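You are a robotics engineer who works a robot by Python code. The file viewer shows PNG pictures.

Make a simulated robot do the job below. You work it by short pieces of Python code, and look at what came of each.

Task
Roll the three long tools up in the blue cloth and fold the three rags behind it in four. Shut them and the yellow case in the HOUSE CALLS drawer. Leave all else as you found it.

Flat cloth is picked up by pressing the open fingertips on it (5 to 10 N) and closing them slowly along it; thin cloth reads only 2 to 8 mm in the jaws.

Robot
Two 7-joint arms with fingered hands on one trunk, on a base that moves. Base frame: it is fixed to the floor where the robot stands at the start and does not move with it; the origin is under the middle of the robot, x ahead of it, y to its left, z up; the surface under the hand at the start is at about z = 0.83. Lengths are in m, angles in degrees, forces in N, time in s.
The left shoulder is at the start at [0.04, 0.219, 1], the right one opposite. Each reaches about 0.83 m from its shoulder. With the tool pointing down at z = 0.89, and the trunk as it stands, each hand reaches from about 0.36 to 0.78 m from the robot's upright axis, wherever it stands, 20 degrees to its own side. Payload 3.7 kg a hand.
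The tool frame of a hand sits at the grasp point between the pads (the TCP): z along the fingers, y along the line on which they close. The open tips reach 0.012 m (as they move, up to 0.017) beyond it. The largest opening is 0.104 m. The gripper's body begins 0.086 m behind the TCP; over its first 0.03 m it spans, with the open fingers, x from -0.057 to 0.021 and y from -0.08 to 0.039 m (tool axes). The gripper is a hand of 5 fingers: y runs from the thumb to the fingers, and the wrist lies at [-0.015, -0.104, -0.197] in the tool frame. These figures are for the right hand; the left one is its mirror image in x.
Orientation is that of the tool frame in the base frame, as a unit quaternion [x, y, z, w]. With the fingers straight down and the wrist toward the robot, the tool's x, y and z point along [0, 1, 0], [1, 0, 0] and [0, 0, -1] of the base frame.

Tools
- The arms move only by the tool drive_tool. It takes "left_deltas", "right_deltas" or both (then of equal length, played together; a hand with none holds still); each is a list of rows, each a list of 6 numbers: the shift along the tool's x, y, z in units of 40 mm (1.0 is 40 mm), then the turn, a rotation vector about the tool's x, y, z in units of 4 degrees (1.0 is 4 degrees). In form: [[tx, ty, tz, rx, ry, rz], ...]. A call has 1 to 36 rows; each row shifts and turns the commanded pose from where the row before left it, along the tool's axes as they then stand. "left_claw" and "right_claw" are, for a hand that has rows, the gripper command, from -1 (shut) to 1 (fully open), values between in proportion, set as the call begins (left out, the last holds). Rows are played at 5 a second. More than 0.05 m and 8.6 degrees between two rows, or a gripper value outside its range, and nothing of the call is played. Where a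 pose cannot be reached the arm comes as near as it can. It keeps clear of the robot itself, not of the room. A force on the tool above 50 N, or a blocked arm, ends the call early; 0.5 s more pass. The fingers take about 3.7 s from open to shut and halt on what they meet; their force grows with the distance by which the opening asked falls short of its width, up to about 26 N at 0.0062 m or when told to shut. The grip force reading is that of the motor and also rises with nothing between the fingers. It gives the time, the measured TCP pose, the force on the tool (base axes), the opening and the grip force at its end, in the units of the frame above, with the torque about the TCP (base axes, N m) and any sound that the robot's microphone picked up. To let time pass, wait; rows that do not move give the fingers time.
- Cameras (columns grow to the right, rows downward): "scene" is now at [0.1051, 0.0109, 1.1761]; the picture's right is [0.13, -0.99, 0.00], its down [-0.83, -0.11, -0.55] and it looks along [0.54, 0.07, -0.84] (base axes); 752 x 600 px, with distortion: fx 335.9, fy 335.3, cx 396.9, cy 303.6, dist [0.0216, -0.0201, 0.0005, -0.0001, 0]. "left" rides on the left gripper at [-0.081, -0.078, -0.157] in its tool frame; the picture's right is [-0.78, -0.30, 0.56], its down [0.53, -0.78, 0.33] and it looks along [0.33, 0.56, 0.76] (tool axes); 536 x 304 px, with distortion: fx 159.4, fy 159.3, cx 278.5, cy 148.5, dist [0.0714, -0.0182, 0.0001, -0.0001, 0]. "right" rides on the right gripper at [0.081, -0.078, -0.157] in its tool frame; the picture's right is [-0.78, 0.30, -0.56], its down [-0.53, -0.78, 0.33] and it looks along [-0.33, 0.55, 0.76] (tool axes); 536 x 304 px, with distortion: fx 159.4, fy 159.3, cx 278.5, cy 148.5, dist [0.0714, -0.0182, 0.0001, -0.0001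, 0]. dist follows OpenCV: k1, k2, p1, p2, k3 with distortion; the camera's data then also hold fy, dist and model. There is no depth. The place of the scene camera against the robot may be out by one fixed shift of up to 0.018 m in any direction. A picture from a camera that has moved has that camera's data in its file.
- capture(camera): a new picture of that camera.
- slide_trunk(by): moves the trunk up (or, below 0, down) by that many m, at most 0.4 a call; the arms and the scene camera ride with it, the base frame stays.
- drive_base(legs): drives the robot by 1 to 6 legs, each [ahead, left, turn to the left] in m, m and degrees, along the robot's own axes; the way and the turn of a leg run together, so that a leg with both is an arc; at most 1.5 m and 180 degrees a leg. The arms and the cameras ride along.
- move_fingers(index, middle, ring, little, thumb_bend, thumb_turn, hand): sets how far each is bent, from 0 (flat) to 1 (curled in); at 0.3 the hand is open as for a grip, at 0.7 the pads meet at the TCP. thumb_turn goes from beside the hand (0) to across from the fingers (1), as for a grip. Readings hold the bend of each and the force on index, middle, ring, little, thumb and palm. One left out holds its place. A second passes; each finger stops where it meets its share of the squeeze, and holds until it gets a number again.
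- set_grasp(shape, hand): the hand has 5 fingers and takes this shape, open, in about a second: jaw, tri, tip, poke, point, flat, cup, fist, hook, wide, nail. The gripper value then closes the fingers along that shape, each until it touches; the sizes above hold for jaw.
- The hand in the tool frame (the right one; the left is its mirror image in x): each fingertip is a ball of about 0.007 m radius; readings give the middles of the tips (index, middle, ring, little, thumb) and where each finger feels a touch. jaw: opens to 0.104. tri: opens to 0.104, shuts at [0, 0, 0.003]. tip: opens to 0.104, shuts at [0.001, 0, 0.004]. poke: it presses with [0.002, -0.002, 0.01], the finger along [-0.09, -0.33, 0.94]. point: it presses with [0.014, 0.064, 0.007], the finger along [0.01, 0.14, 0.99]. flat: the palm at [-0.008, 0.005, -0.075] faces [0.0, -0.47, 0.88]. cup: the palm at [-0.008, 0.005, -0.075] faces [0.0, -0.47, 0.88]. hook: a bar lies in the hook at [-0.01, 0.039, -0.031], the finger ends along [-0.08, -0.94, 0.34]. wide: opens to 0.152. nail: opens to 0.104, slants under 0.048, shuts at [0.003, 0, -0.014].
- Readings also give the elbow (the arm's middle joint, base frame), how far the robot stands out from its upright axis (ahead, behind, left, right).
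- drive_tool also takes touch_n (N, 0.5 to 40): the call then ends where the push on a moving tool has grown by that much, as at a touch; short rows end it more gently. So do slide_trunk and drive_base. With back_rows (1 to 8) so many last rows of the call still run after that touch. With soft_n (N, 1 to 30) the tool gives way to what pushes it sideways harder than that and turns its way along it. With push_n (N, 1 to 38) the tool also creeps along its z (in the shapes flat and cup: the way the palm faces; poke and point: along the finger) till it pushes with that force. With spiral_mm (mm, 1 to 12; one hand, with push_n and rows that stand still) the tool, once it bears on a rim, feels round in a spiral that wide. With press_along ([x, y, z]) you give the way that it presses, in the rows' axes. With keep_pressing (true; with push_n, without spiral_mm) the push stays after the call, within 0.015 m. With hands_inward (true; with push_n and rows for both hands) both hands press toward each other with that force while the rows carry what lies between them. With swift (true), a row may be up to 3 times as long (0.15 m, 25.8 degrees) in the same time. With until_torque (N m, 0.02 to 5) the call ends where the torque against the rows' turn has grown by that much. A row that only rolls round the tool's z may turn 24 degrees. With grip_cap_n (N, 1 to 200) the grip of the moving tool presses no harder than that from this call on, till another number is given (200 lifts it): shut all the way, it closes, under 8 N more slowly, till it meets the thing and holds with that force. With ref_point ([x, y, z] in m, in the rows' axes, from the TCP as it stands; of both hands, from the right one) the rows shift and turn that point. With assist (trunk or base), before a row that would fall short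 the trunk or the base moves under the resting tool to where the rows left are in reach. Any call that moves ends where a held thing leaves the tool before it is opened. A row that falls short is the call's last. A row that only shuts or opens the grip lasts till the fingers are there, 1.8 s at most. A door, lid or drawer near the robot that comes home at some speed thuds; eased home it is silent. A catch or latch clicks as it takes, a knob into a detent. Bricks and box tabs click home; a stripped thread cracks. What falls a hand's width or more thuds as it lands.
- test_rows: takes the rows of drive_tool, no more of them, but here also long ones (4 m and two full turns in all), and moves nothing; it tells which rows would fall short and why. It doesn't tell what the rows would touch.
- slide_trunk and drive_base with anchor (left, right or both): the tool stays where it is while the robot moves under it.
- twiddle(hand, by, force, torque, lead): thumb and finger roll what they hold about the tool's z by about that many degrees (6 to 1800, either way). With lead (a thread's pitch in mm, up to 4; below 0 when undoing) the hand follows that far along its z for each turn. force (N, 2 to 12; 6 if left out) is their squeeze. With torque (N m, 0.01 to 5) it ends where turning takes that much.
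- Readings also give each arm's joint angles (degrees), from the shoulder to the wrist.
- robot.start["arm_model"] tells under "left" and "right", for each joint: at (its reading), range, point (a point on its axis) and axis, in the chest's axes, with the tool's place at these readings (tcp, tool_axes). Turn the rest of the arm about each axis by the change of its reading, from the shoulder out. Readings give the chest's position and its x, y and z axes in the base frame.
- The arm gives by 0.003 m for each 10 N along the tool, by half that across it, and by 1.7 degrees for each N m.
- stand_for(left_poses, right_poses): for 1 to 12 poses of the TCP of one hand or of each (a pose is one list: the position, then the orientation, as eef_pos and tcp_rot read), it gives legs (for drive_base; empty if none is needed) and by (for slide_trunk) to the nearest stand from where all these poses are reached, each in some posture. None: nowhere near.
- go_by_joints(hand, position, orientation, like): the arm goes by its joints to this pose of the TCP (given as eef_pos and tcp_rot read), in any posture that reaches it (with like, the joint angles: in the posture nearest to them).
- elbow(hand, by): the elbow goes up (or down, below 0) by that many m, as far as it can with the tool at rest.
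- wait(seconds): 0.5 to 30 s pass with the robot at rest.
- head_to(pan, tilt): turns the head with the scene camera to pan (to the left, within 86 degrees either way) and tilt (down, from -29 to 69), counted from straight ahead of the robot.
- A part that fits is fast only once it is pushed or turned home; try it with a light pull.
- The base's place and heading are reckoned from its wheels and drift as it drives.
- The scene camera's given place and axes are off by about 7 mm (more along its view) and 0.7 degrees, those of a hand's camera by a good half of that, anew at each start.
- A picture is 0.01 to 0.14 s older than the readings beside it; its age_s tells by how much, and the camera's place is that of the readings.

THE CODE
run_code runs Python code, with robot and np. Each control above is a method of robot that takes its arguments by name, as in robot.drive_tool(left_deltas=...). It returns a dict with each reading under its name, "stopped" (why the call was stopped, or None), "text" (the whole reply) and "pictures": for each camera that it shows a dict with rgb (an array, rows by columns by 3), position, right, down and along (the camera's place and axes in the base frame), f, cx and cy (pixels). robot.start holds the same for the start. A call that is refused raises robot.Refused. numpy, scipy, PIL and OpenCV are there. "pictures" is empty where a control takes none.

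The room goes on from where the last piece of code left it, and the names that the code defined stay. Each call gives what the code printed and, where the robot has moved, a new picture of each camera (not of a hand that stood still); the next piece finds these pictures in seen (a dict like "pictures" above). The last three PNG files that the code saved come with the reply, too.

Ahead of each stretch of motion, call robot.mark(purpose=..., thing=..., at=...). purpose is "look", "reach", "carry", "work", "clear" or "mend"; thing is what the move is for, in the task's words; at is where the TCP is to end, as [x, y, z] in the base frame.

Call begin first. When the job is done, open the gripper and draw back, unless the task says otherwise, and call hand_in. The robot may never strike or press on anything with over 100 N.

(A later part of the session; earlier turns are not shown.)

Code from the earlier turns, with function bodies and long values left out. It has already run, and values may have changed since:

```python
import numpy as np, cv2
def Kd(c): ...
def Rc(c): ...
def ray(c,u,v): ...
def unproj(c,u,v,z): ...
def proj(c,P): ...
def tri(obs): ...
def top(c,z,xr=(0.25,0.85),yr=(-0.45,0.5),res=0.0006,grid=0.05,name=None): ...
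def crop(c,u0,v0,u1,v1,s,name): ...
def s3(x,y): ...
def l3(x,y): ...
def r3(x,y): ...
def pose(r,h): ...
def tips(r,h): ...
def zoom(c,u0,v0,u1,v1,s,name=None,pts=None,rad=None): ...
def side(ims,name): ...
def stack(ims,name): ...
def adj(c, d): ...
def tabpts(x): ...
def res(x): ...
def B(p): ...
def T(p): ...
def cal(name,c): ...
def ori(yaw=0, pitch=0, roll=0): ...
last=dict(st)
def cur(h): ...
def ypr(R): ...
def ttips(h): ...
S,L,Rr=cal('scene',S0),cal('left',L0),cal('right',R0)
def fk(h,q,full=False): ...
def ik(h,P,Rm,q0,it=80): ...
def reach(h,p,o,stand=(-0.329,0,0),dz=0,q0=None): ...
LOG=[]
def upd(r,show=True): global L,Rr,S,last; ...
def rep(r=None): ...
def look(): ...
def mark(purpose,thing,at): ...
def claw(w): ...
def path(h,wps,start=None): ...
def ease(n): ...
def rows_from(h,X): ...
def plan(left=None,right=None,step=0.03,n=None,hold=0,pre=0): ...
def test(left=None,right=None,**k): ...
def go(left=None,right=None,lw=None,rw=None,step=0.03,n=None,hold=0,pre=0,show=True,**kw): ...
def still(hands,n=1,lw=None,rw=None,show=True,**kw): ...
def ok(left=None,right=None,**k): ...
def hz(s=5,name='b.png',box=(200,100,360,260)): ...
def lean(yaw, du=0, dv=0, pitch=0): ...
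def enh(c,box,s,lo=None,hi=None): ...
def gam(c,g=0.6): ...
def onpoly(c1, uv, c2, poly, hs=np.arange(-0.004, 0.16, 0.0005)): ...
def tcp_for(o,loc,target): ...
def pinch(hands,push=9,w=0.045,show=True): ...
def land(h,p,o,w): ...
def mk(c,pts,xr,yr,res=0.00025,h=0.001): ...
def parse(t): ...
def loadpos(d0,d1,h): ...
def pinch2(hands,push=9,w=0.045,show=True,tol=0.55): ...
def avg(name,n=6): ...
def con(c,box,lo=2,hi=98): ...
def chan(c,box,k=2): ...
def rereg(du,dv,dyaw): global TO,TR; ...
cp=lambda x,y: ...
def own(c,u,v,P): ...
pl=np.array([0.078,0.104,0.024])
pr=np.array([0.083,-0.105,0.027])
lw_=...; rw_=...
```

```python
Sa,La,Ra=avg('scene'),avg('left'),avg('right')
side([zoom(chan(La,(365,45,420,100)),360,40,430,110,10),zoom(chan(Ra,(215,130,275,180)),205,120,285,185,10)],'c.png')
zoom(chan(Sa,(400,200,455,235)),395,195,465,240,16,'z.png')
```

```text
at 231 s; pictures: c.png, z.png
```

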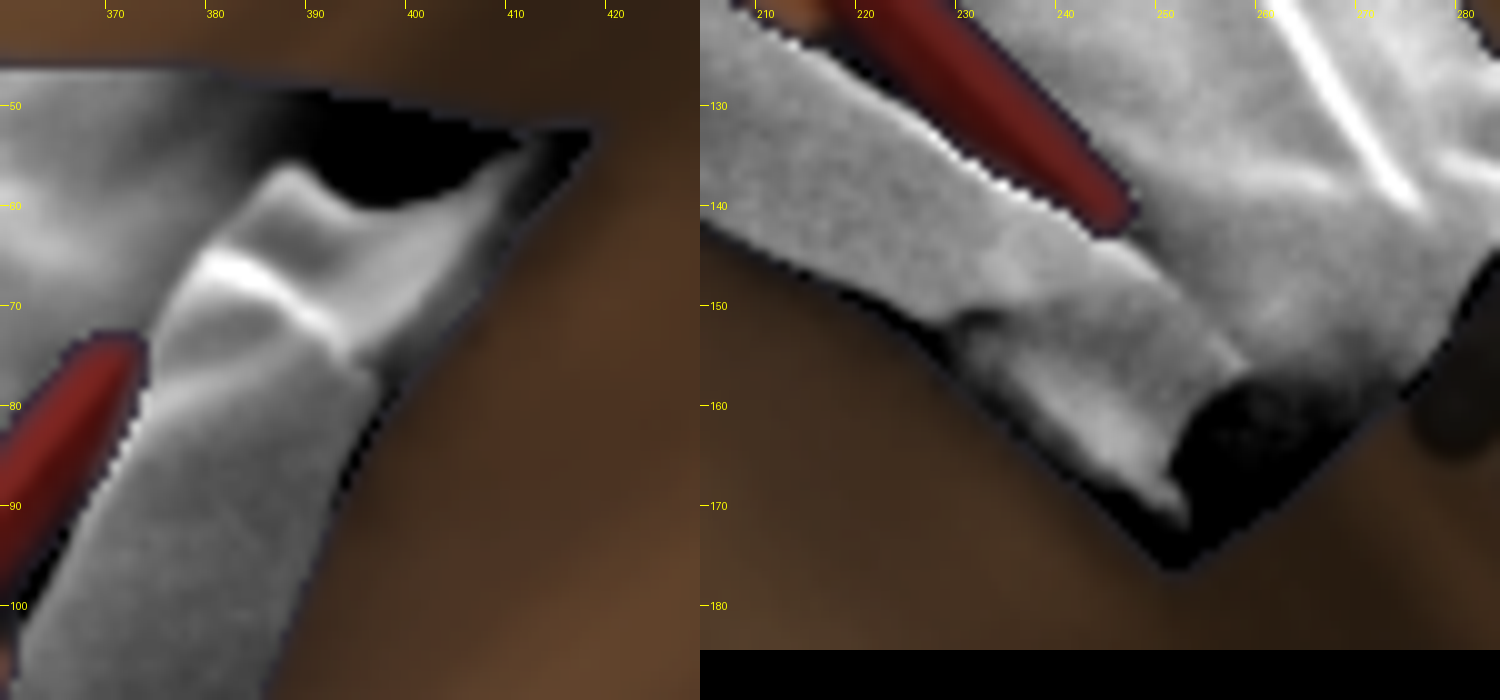

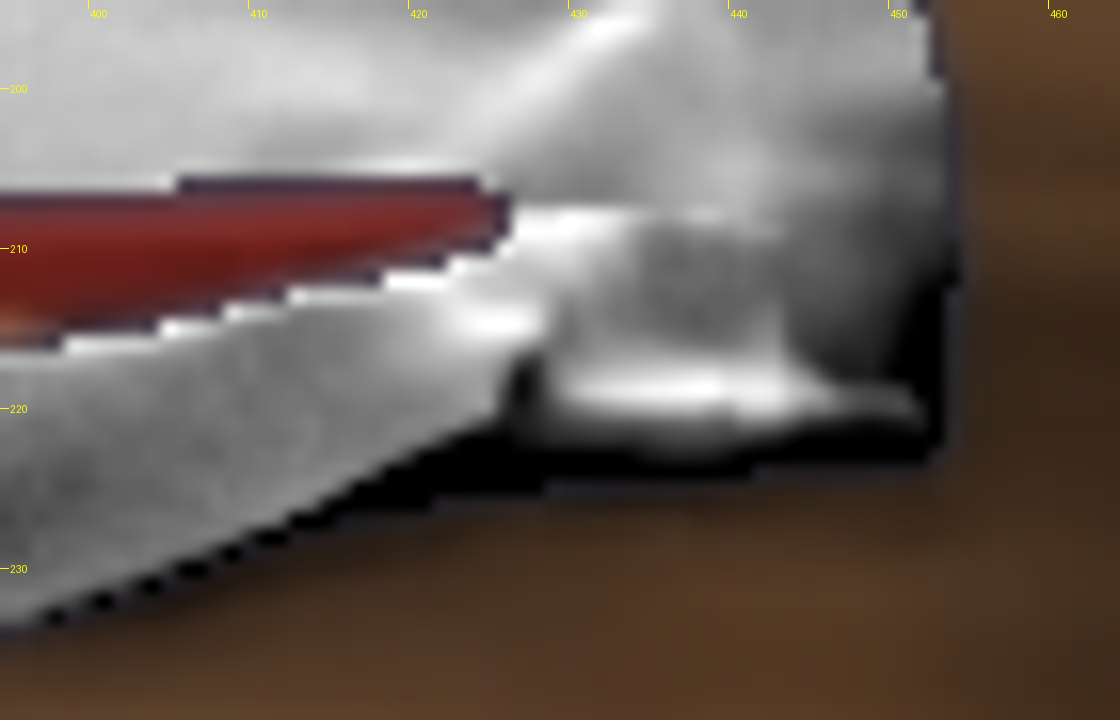

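```python
P,e=tri([(S,443,208.5),(L,388.5,56),(Rr,259.5,156)]); print('corner',P,e,own(Rr,259.5,156,P))
P,e=tri([(S,430,208),(L,380.5,65.5),(Rr,248,145)]); print('edge',P,e,own(Rr,248,145,P))
P,e=tri([(S,426.5,220),(L,397,77),(Rr,229,151)]); print('edge2',P,e,own(Rr,229,151,P))
P,e=tri([(S,443.5,218),(L,398,60),(Rr,251.5,166)]); print('side',P,e,own(Rr,251.5,166,P))
P,e=tri([(S,453,223.5),(L,419.5,52.5),(Rr,252,176.5)]); print('crease',P,e,own(Rr,252,176.5,P))
P,e=tri([(S,425,207.5),(L,371.5,74.5),(Rr,246,140.5)]); print('red end',P,e,own(Rr,246,140.5,P))
P,e=tri([(S,323.5,246),(L,335.5,200),(Rr,85,62)]); print('left corner',P,e,own(L,335.5,200,P))
P,e=tri([(S,339.5,219),(L,314.5,159.5),(Rr,157,66)]); print('orange end',P,e,own(L,314.5,159.5,P))
def lnd(h,p,o,w):
    s=1 if h=='right' else -1
    f=np.array([[s*0.0062,w/2+0.007,0.004],[-s*0.0114,w/2+0.007,0.004],[-s*0.028,w/2+0.0075,0],[0,-w/2-0.0075,0.003]])
    return np.array(p)+ori(*o).apply(f)
side([mk(L,lnd('left',(0.088,0.108,0.01),(0,0,0),0.022),(0.04,0.2),(0.0,0.16),h=0.0),mk(Rr,lnd('right',(0.148,-0.097,0.02),(20,0,0),0.03),(0.08,0.24),(-0.16,0.0),h=0.02)],'a.png')
```

```text
corner [ 0.1614 -0.0967  0.0123] [0.0011, 0.0051, 0.005] [ 0.1654 -0.0958  0.0153]
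edge [ 0.1514 -0.0701  0.0227] [0.0014, 0.0038, 0.0048] [ 0.1551 -0.0689  0.0255]
edge2 [ 0.1199 -0.0603  0.0203] [0.0027, 0.0042, 0.0051] [ 0.1237 -0.0581  0.0227]
side [ 0.1469 -0.0993  0.0013] [0.0005, 0.0018, 0.0016] [ 0.1482 -0.0998  0.0022]
crease [ 0.1298 -0.1139  0.0034] [0.0012, 0.0039, 0.0043] [ 0.1335 -0.1127  0.0054]
red end [ 0.1607 -0.0614  0.0143] [0.0018, 0.0054, 0.0047] [ 0.1644 -0.0605  0.0171]
left corner [0.0689 0.1222 0.0057] [0.002, 0.0037, 0.0053] [0.0654 0.1221 0.0045]
orange end [0.1325 0.0988 0.0115] [0.0014, 0.0041, 0.005] [0.129  0.0991 0.0094]
at 231 s; pictures: a.png
```

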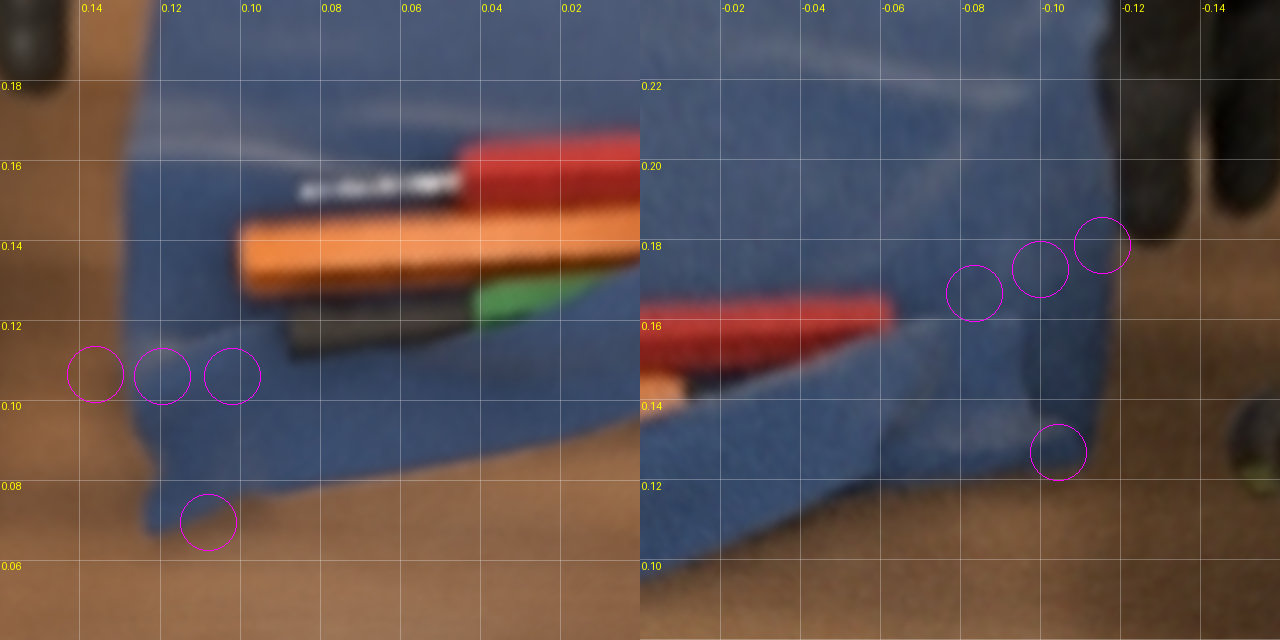

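```python
ol=(-3,-0.5,0);orr=(22,0,0)
pl=np.array([0.096,0.110,0.0125]);pr=np.array([0.161,-0.090,0.0205])
lw_=[(pl+[0,0.004,0.03],ol),(pl,ol)]
rw_=[(pr+[0,-0.002,0.03],orr),(pr,orr)]
mark('reach','near corners of the blue cloth',pl)
if ok(lw_,rw_,step=0.02): go(lw_,rw_,lw=0.023,rw=0.026,step=0.02)
look()
side([zoom(gam(L,0.6),240,130,340,220,8),zoom(gam(Rr,0.6),220,130,320,220,8)],'c.png')
side([zoom(gam(Rr,0.6),100,0,200,90,8),zoom(gam(L,0.6),350,0,450,90,8)],'d.png')
zoom(gam(S,0.7),305,180,480,260,8,'z.png')
```

```text
t232.7 L [0.0959 0.1099 0.0116] [-3.4 -0.8 -0.1] F [-0.1  0.3  0.3] w 0.0235 g 0.0 ff [0.0, 0.0, 0.1, 0.0, 0.1, 0.0] q [ 82  34 -88  97  51 -71  65]
 t232.7 R [ 0.1608 -0.0896  0.0202] [22.1 -0.2  0. ] F [0.2 0.  0. ] w 0.027 g 0.0 ff [0.0, 0.0, 0.0, 0.0, 0.1, 0.0] q [ 84  28 -87  76  66 -56  32]
   left joints allow a turn about the tool's z of : [120.0, -120.0]
   right joints allow a turn about the tool's z of : [100.0, -60.0]
at 233 s; pictures: scene, right, left, c.png, d.png, z.png
```

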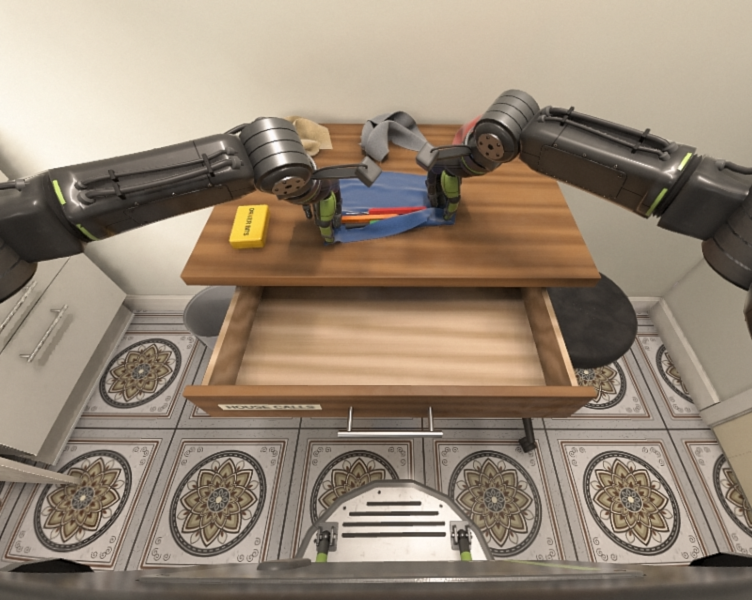

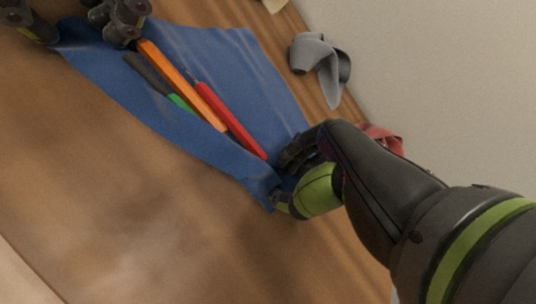

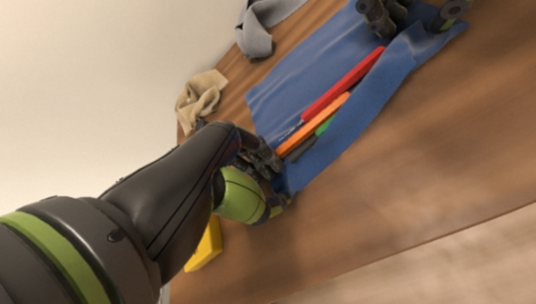

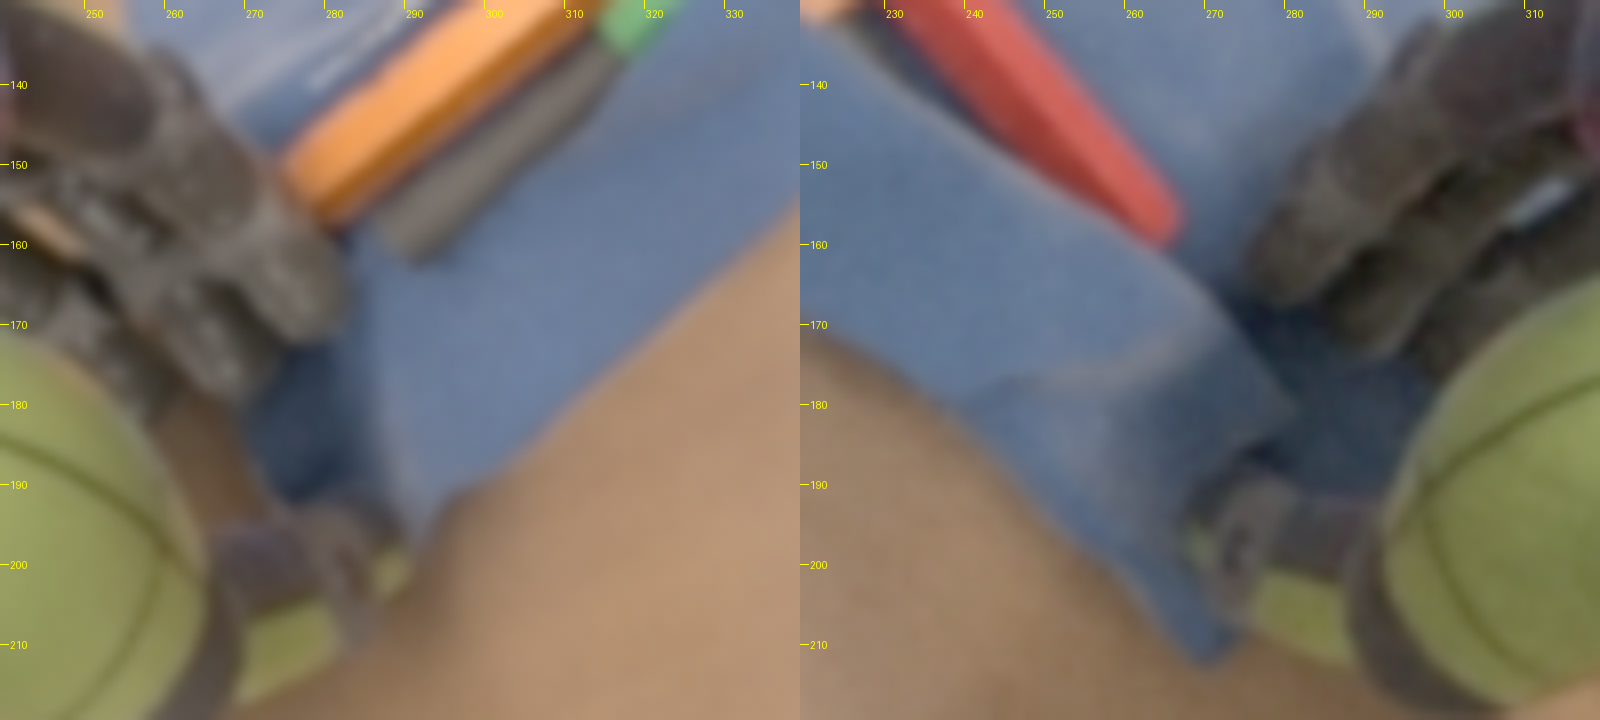

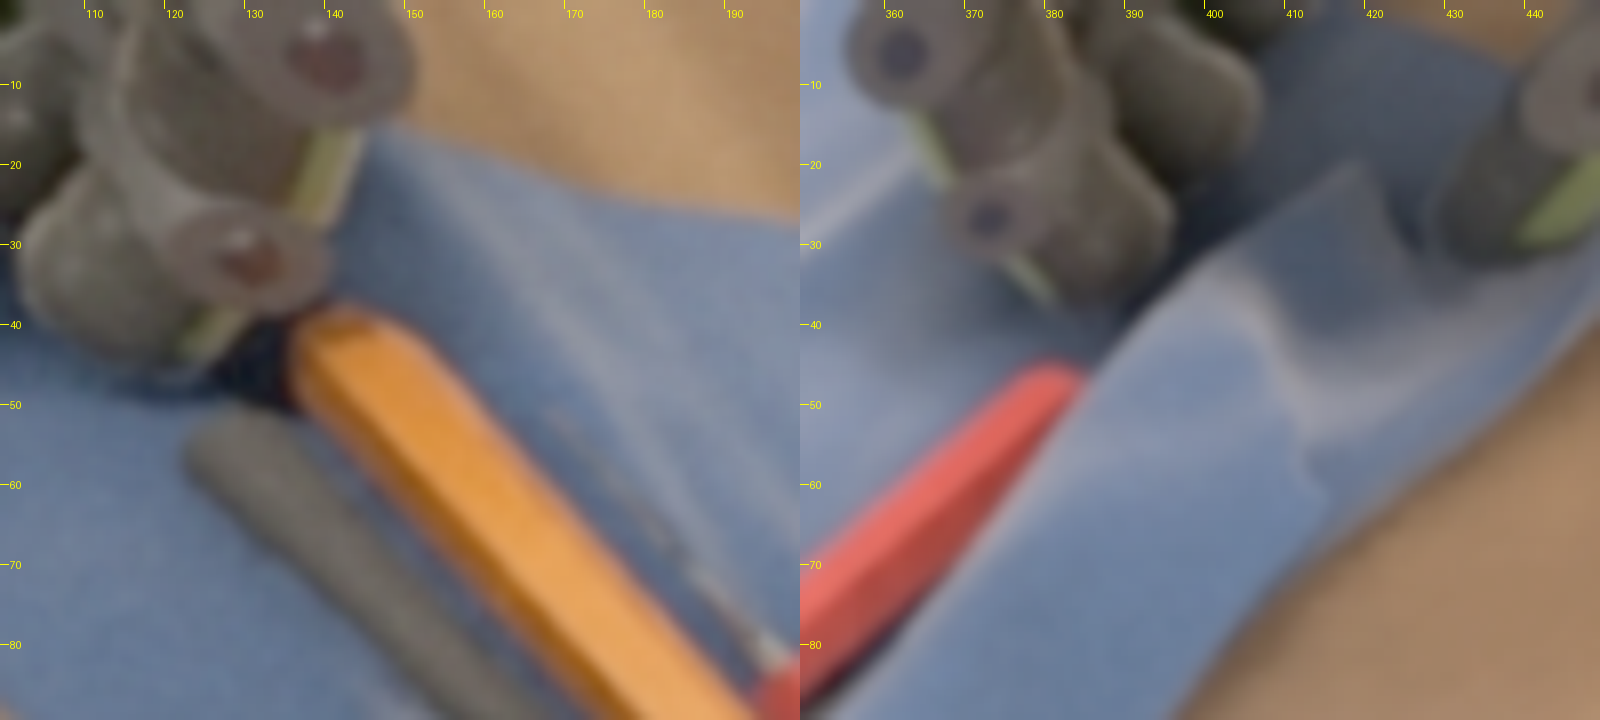

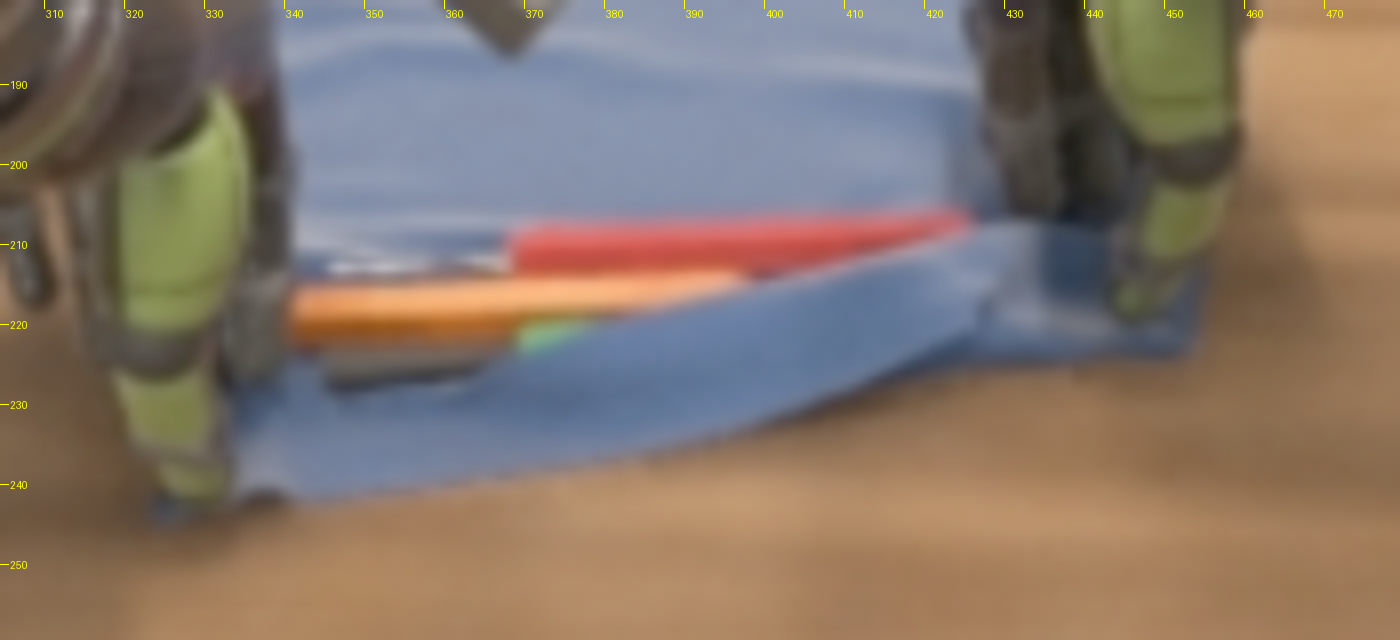

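```python
go(None,[(cur('right')[0]+[0,0.002,0],None)],rw=0,n=1,hold=5)
pinch2(('left',),push=8,w=0.024)
lw_=[((0.097,0.112,0.030),None)]
rw_=[((0.152,-0.096,0.042),None)]
mark('work','near edge of the blue cloth',(0.17,0.11,0.03))
go(lw_,rw_,step=0.01)
print(last['left_fingertips'],last['right_fingertips'])
look()
side([zoom(gam(L,0.7),250,0,480,230,4),zoom(gam(Rr,0.7),90,0,320,230,4)],'c.png')
zoom(gam(S,0.7),305,160,480,260,8,'z.png')
```

```text
t234.4 L [0.0958 0.1098 0.0119] [-3.4 -0.7 -0.2] F [-0.2  0.4  0.3] w 0.0235 g 0.1 ff [0.0, 0.0, 0.1, 0.1, 0.0, 0.1] q [ 82  34 -88  97  51 -71  65]
 t234.4 R [ 0.1608 -0.0875  0.0205] [22.1 -0.1 -0.1] F [ 0.3 -0.   1. ] w 0.0 g 8.5 ff [0.1, 0.1, 0.0, 0.0, 0.1, 0.1] q [ 84  27 -87  76  66 -56  32]
   left_mean force : [-0.12, 0.34, 0.33]
   right_mean force : [0.23, -0.11, 0.11]
   right joints allow a turn about the tool's z of : [100.0, -60.0]
left load at -0.0055 -0.0017 of 0.019 [ 0.5  0.8 -6.7] [-3.4 -0.5 -0.2]
 t238.2 L [0.0965 0.1097 0.0073] [-3.4 -0.4 -0.1] F [-1.   1.3  8.8] w 0.0 g 26.0 ff [0.1, 0.0, 0.0, 0.0, 0.1, 0.0] q [ 82  34 -88  97  50 -71  65]
 t238.2 R [ 0.1604 -0.0876  0.0205] [22.1 -0.1 -0.1] F [ 0.3 -0.   0.1] w 0.0 g 25.6 ff [0.1, 0.1, 0.1, 0.1, 0.0, 0.1] q [ 84  27 -87  76  66 -56  32]
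   left_mean force : [0.24, 0.29, 7.52]
   right_mean force : [0.3, -0.06, 0.1]
   left joints allow a turn about the tool's z of : [120.0, -120.0]
left gap index/middle - thumb [0.0029 0.0033] thumb [0.0001 0.0011 0.0011]
 t239.5 L [0.0967 0.1124 0.0257] [-3.4 -0.8 -0.1] F [0.1 0.3 0.3] w 0.0 g 20.8 ff [0.0, 0.0, 0.1, 0.0, 0.0, 0.0] q [ 83  35 -86  97  52 -72  64]
 t239.5 R [ 0.1523 -0.096   0.0416] [22.1 -0.2  0. ] F [-0.1  0.2  0. ] w 0.0 g 26.2 ff [0.0, 0.0, 0.0, 0.0, 0.0, 0.0] q [ 86  30 -87  80  68 -58  33]
   left joints allow a turn about the tool's z of : [120.0, -120.0]
   right joints allow a turn about the tool's z of : [110.0, -70.0]
[[-0.0089, 0.0008, 0.0043], [0.0113, 0.0024, 0.0031], [0.0289, 0.0022, 0.0], [0.0419, 0.0044, -0.0112], [0.0005, 0.0041, 0.0002]] [[0.0062, 0.0046, 0.0052], [-0.0121, -0.0018, 0.003], [-0.0274, -0.0018, 0.0009], [-0.0426, 0.0015, -0.0122], [-0.0016, -0.004, 0.0033]]
at 240 s; pictures: scene, right, left, c.png, z.png
```

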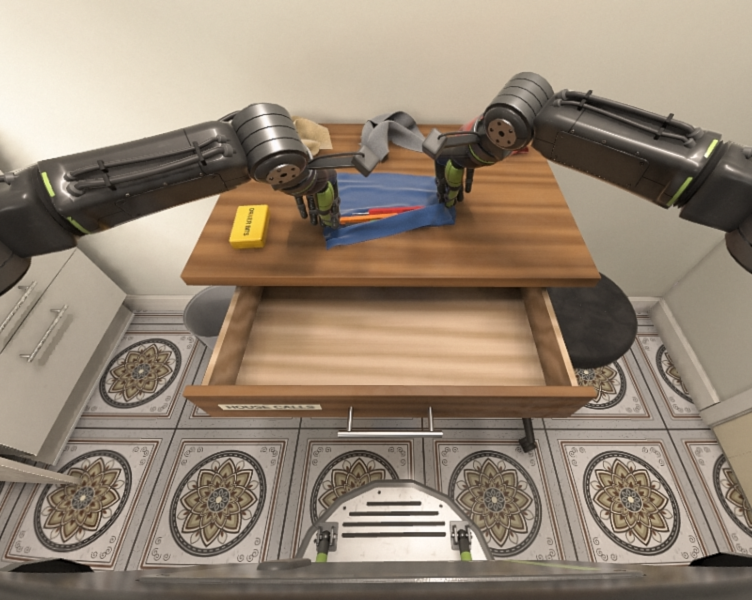

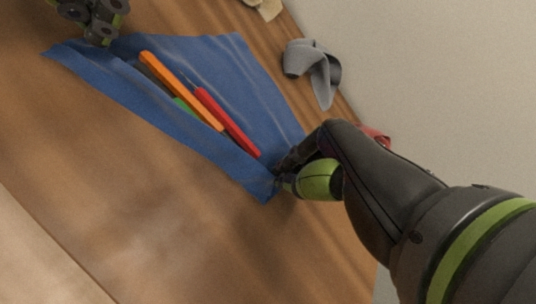

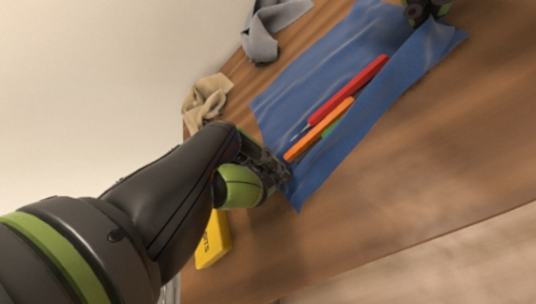

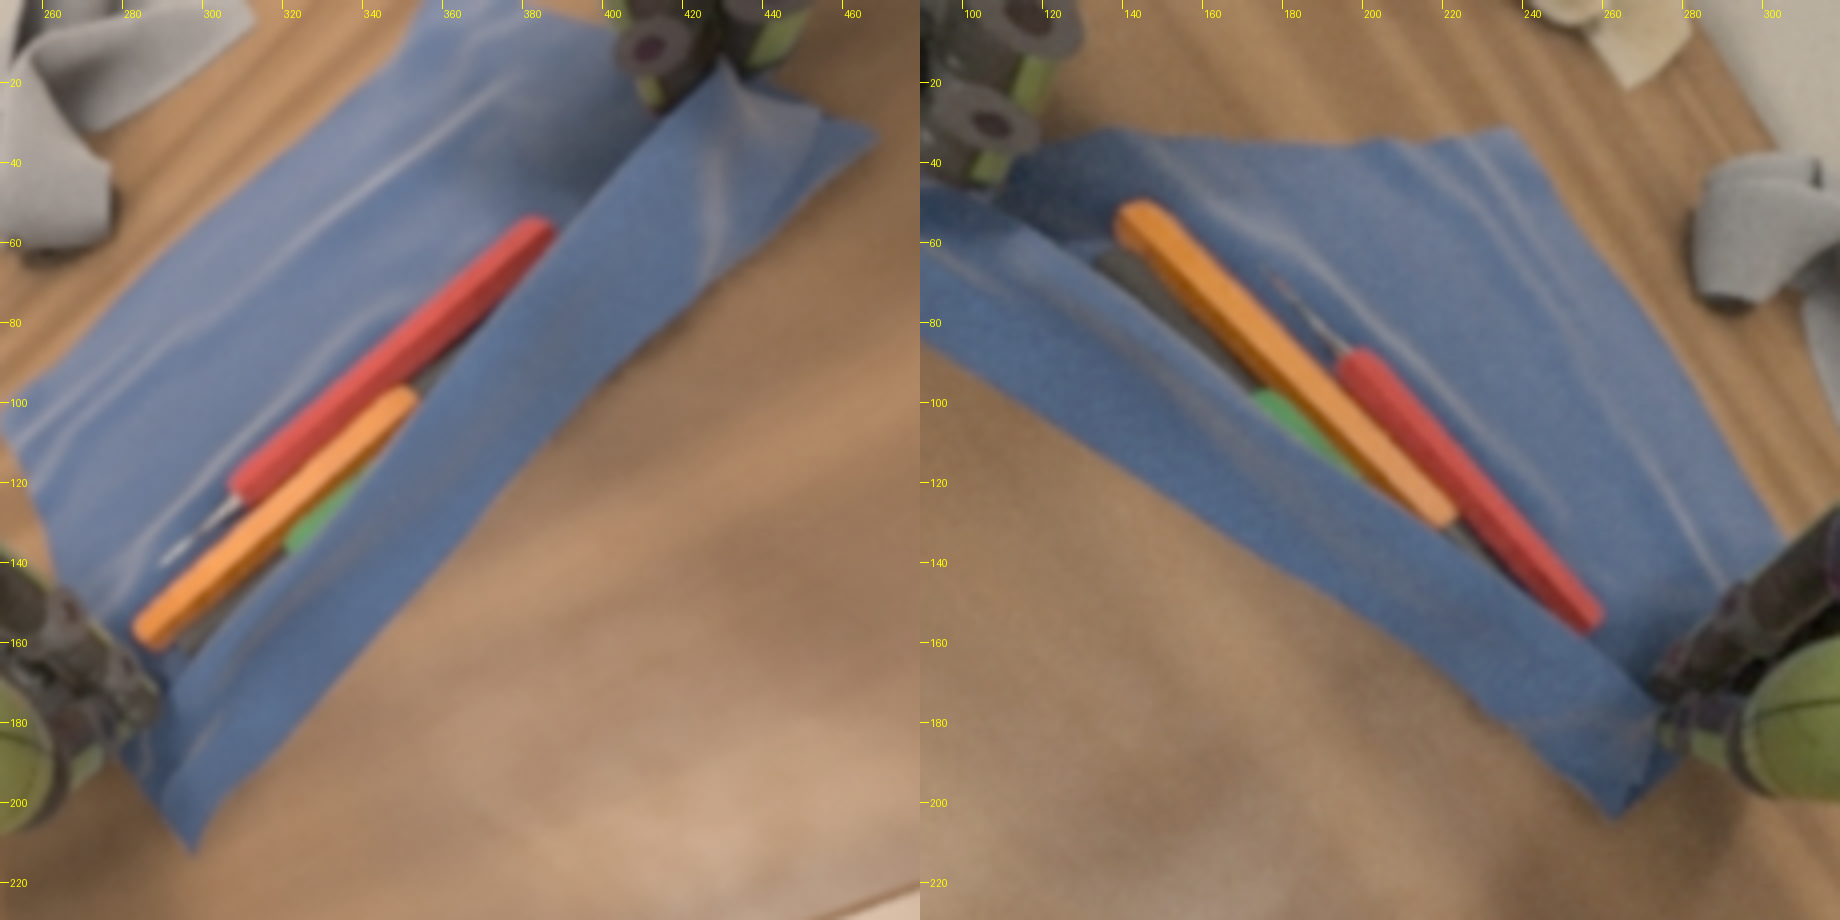

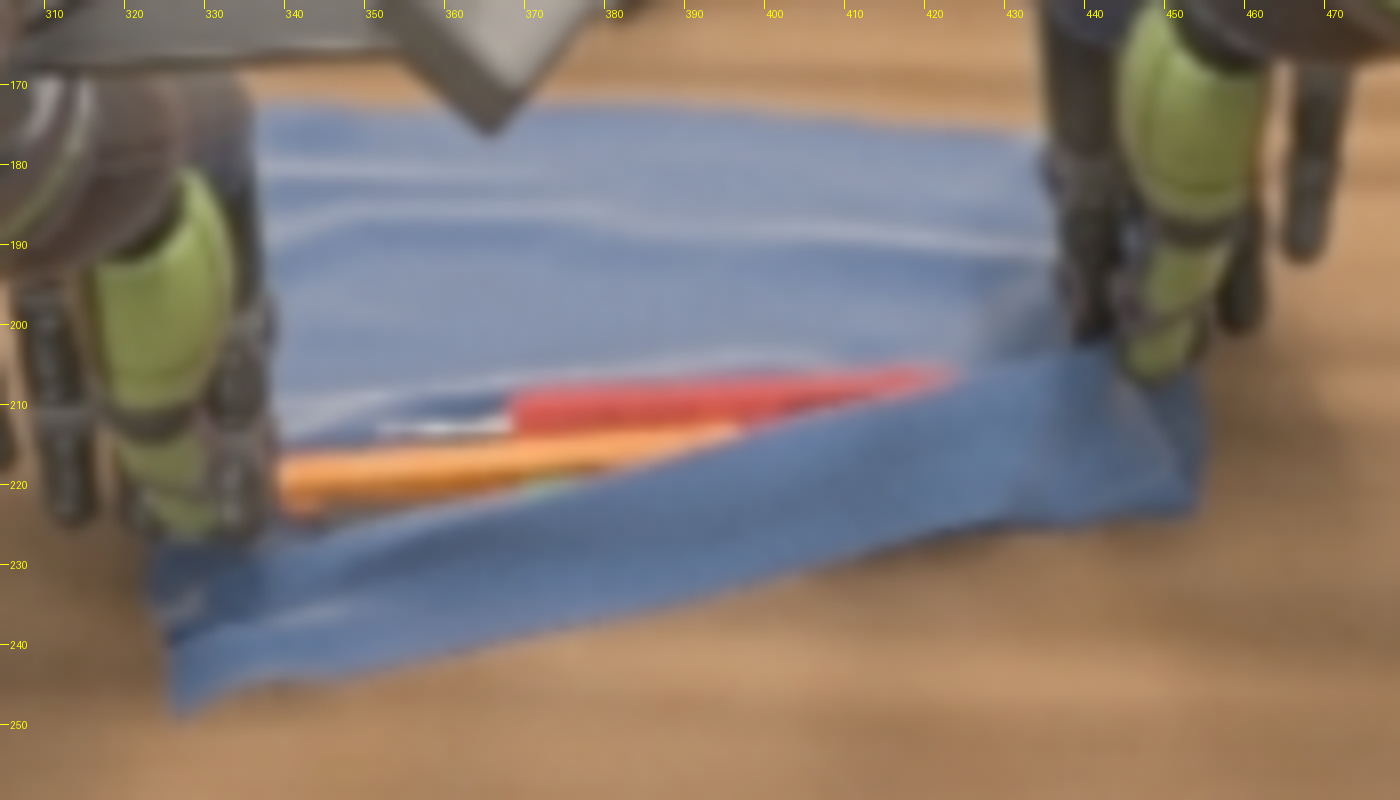

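```python
Sa,La,Ra=avg('scene'),avg('left'),avg('right')
side([zoom(gam(La,0.7),260,140,350,225,8),zoom(gam(Ra,0.7),30,15,150,110,8)],'c.png')
side([top(La,0.0,(0.03,0.17),(0.02,0.16),0.00022,0.02),top(Sa,0.002,(0.03,0.17),(0.02,0.16),0.00022,0.02)],'a.png')
print(tri([(S,327,249),(L,297.5,213),(Rr,40,54)]))
for d in [parse(t) for t in LOG[-4:]]: print(d['t'],d['left_wrist_force'],d['left_wrist_torque'],d['left_fingertips'])
```

```text
(array([0.0629, 0.116 , 0.0041]), [0.0026, 0.003, 0.0054])
234.4 [-0.1, 0.4, 0.3] [-0.07, -0.01, -0.01] [[-0.0061, 0.0182, 0.0035], [0.0106, 0.0176, 0.0036], [0.0281, 0.0179, 0.0004], [0.042, 0.0209, -0.0126], [0.0001, -0.0196, 0.003]]
235.5 [0.8, 0.7, 7.0] [-0.1, 0.0, -0.02] [[-0.0064, 0.0185, 0.0029], [0.0106, 0.0176, 0.0036], [0.0281, 0.0179, 0.0004], [0.042, 0.0209, -0.0126], [0.0001, -0.0196, 0.003]]
238.2 [-0.8, 1.5, 8.8] [-0.04, 0.02, -0.02] [[-0.0071, 0.004, 0.0036], [0.011, 0.0044, 0.0045], [0.0279, -0.0003, 0.0002], [0.0434, 0.0008, -0.012], [0.0001, 0.0011, 0.0011]]
239.5 [0.2, 0.3, 0.3] [-0.06, 0.04, -0.03] [[-0.0089, 0.0008, 0.0043], [0.0113, 0.0024, 0.0031], [0.0289, 0.0022, 0.0], [0.0419, 0.0044, -0.0112], [0.0005, 0.0041, 0.0002]]
at 240 s; pictures: c.png, a.png
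```

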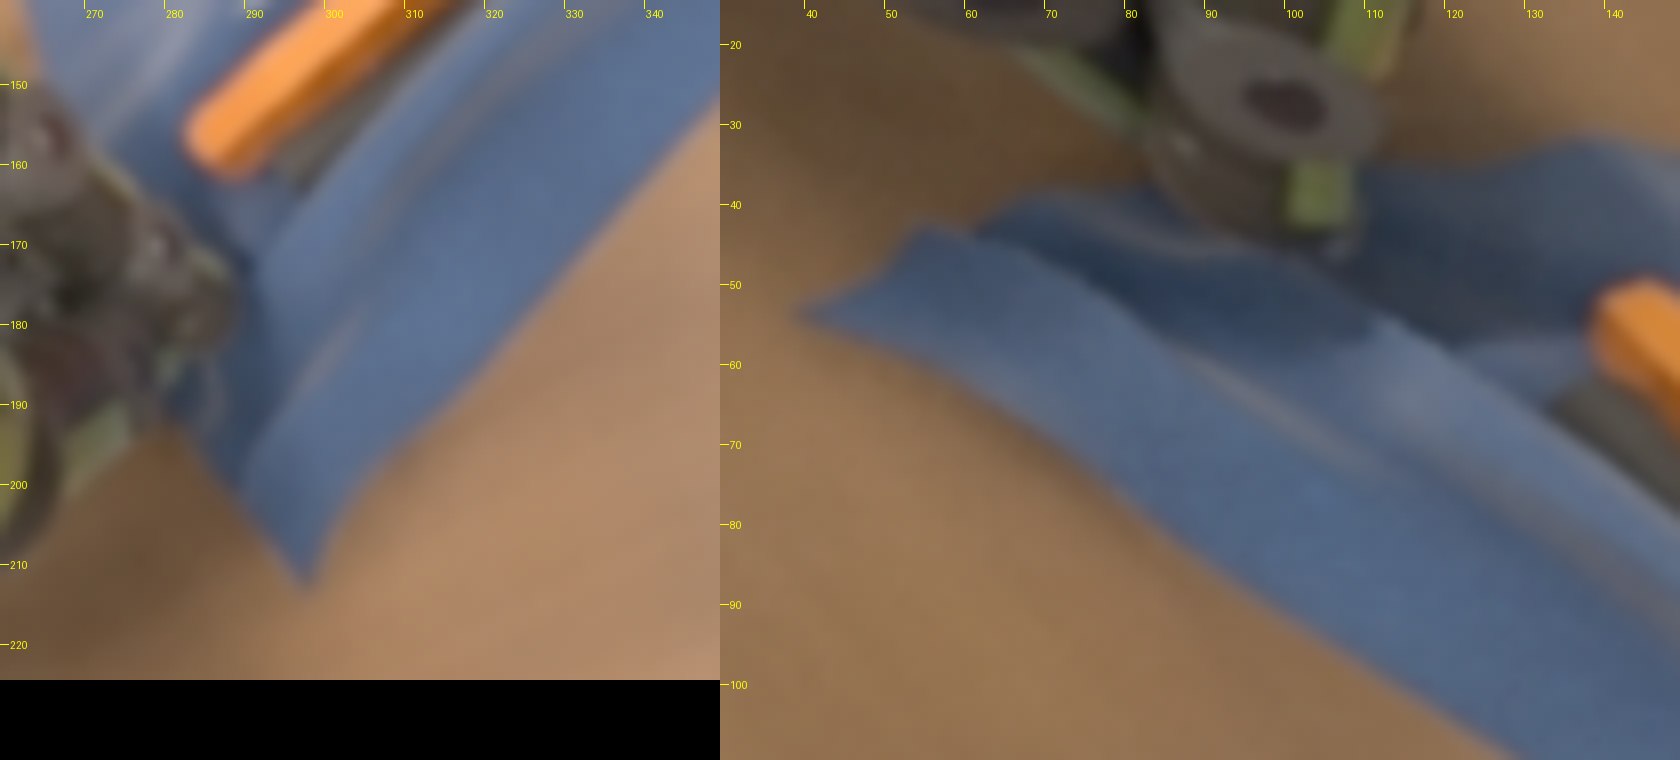

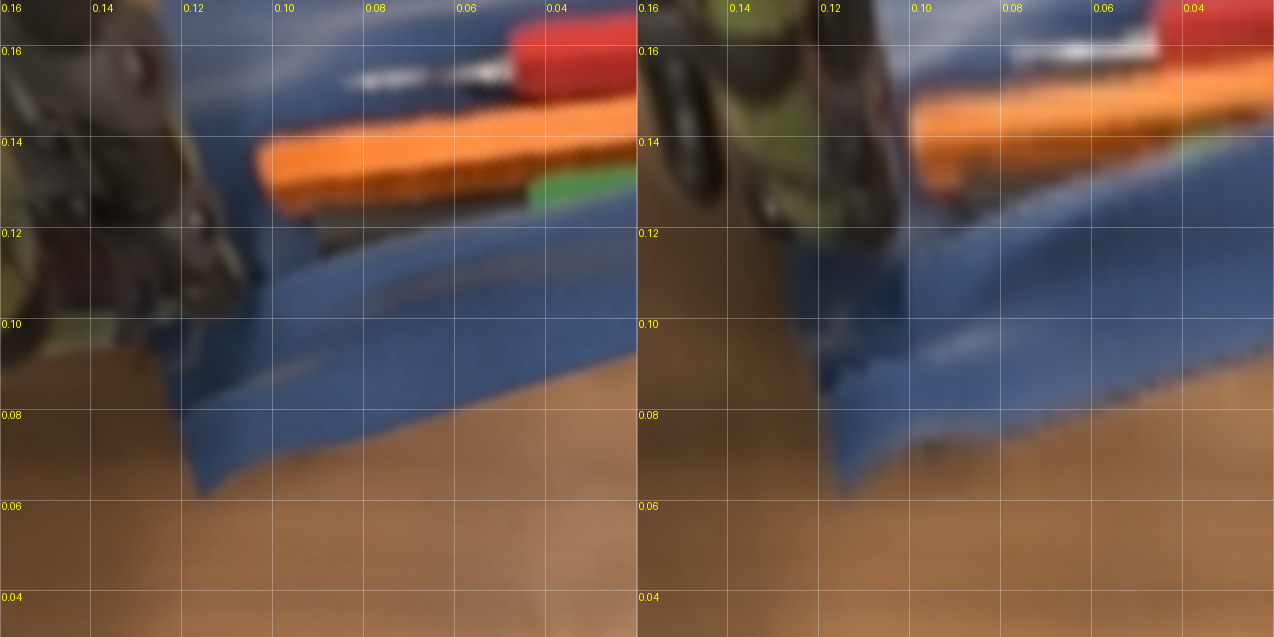

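```python
ol=lean(-68,14,0,2.0); print(ol)
w=0.04
pl=tcp_for(ol,[0,-w/2-0.0075,0.003],(0.0745,0.109,0.0085))
Lp=lnd('left',pl,ol,w); print(pl,Lp)
side([mk(La,Lp,(0.03,0.17),(0.02,0.16),h=0.0),mk(Sa,Lp,(0.03,0.17),(0.02,0.16),h=0.002)],'a.png')
lw_=[((0.092,0.10,0.045),lean(-30,6,0,1)),(pl+[0,0,0.016],ol),(pl,ol)]
mark('mend','near left corner of the blue cloth',pl)
if ok(lw_,None,step=0.025): go(lw_,None,lw=w,step=0.025)
look()
side([zoom(gam(L,0.6),230,120,350,240,6),zoom(gam(Rr,0.6),30,0,170,120,6)],'c.png')
zoom(gam(S,0.7),295,190,400,270,10,'z.png')
```

```text
[-67.4   7.3  13. ]
[0.0835 0.0836 0.0148] [[0.0885 0.0561 0.0129]
 [0.1043 0.0627 0.0168]
 [0.1184 0.0686 0.0245]
 [0.0745 0.109  0.0085]]
 t243.6 L [0.0833 0.0832 0.0148] [-67.3   7.2  12.8] F [0.1 0.7 0.3] w 0.0386 g 0.0 ff [0.0, 0.0, 0.0, 0.0, 0.1, 0.0] q [ 81  42 -88  95  84 -41 -20]
 t243.6 R [ 0.1523 -0.0956  0.0418] [22.2 -0.2 -0.1] F [ 0.2  0.  -0.2] w 0.0 g 25.5 ff [0.0, 0.0, 0.1, 0.0, 0.0, 0.0] q [ 86  30 -87  80  68 -58  33]
   left joints allow a turn about the tool's z of : [150.0, -180.0]
at 244 s; pictures: scene, left, a.png, c.png, z.png
```

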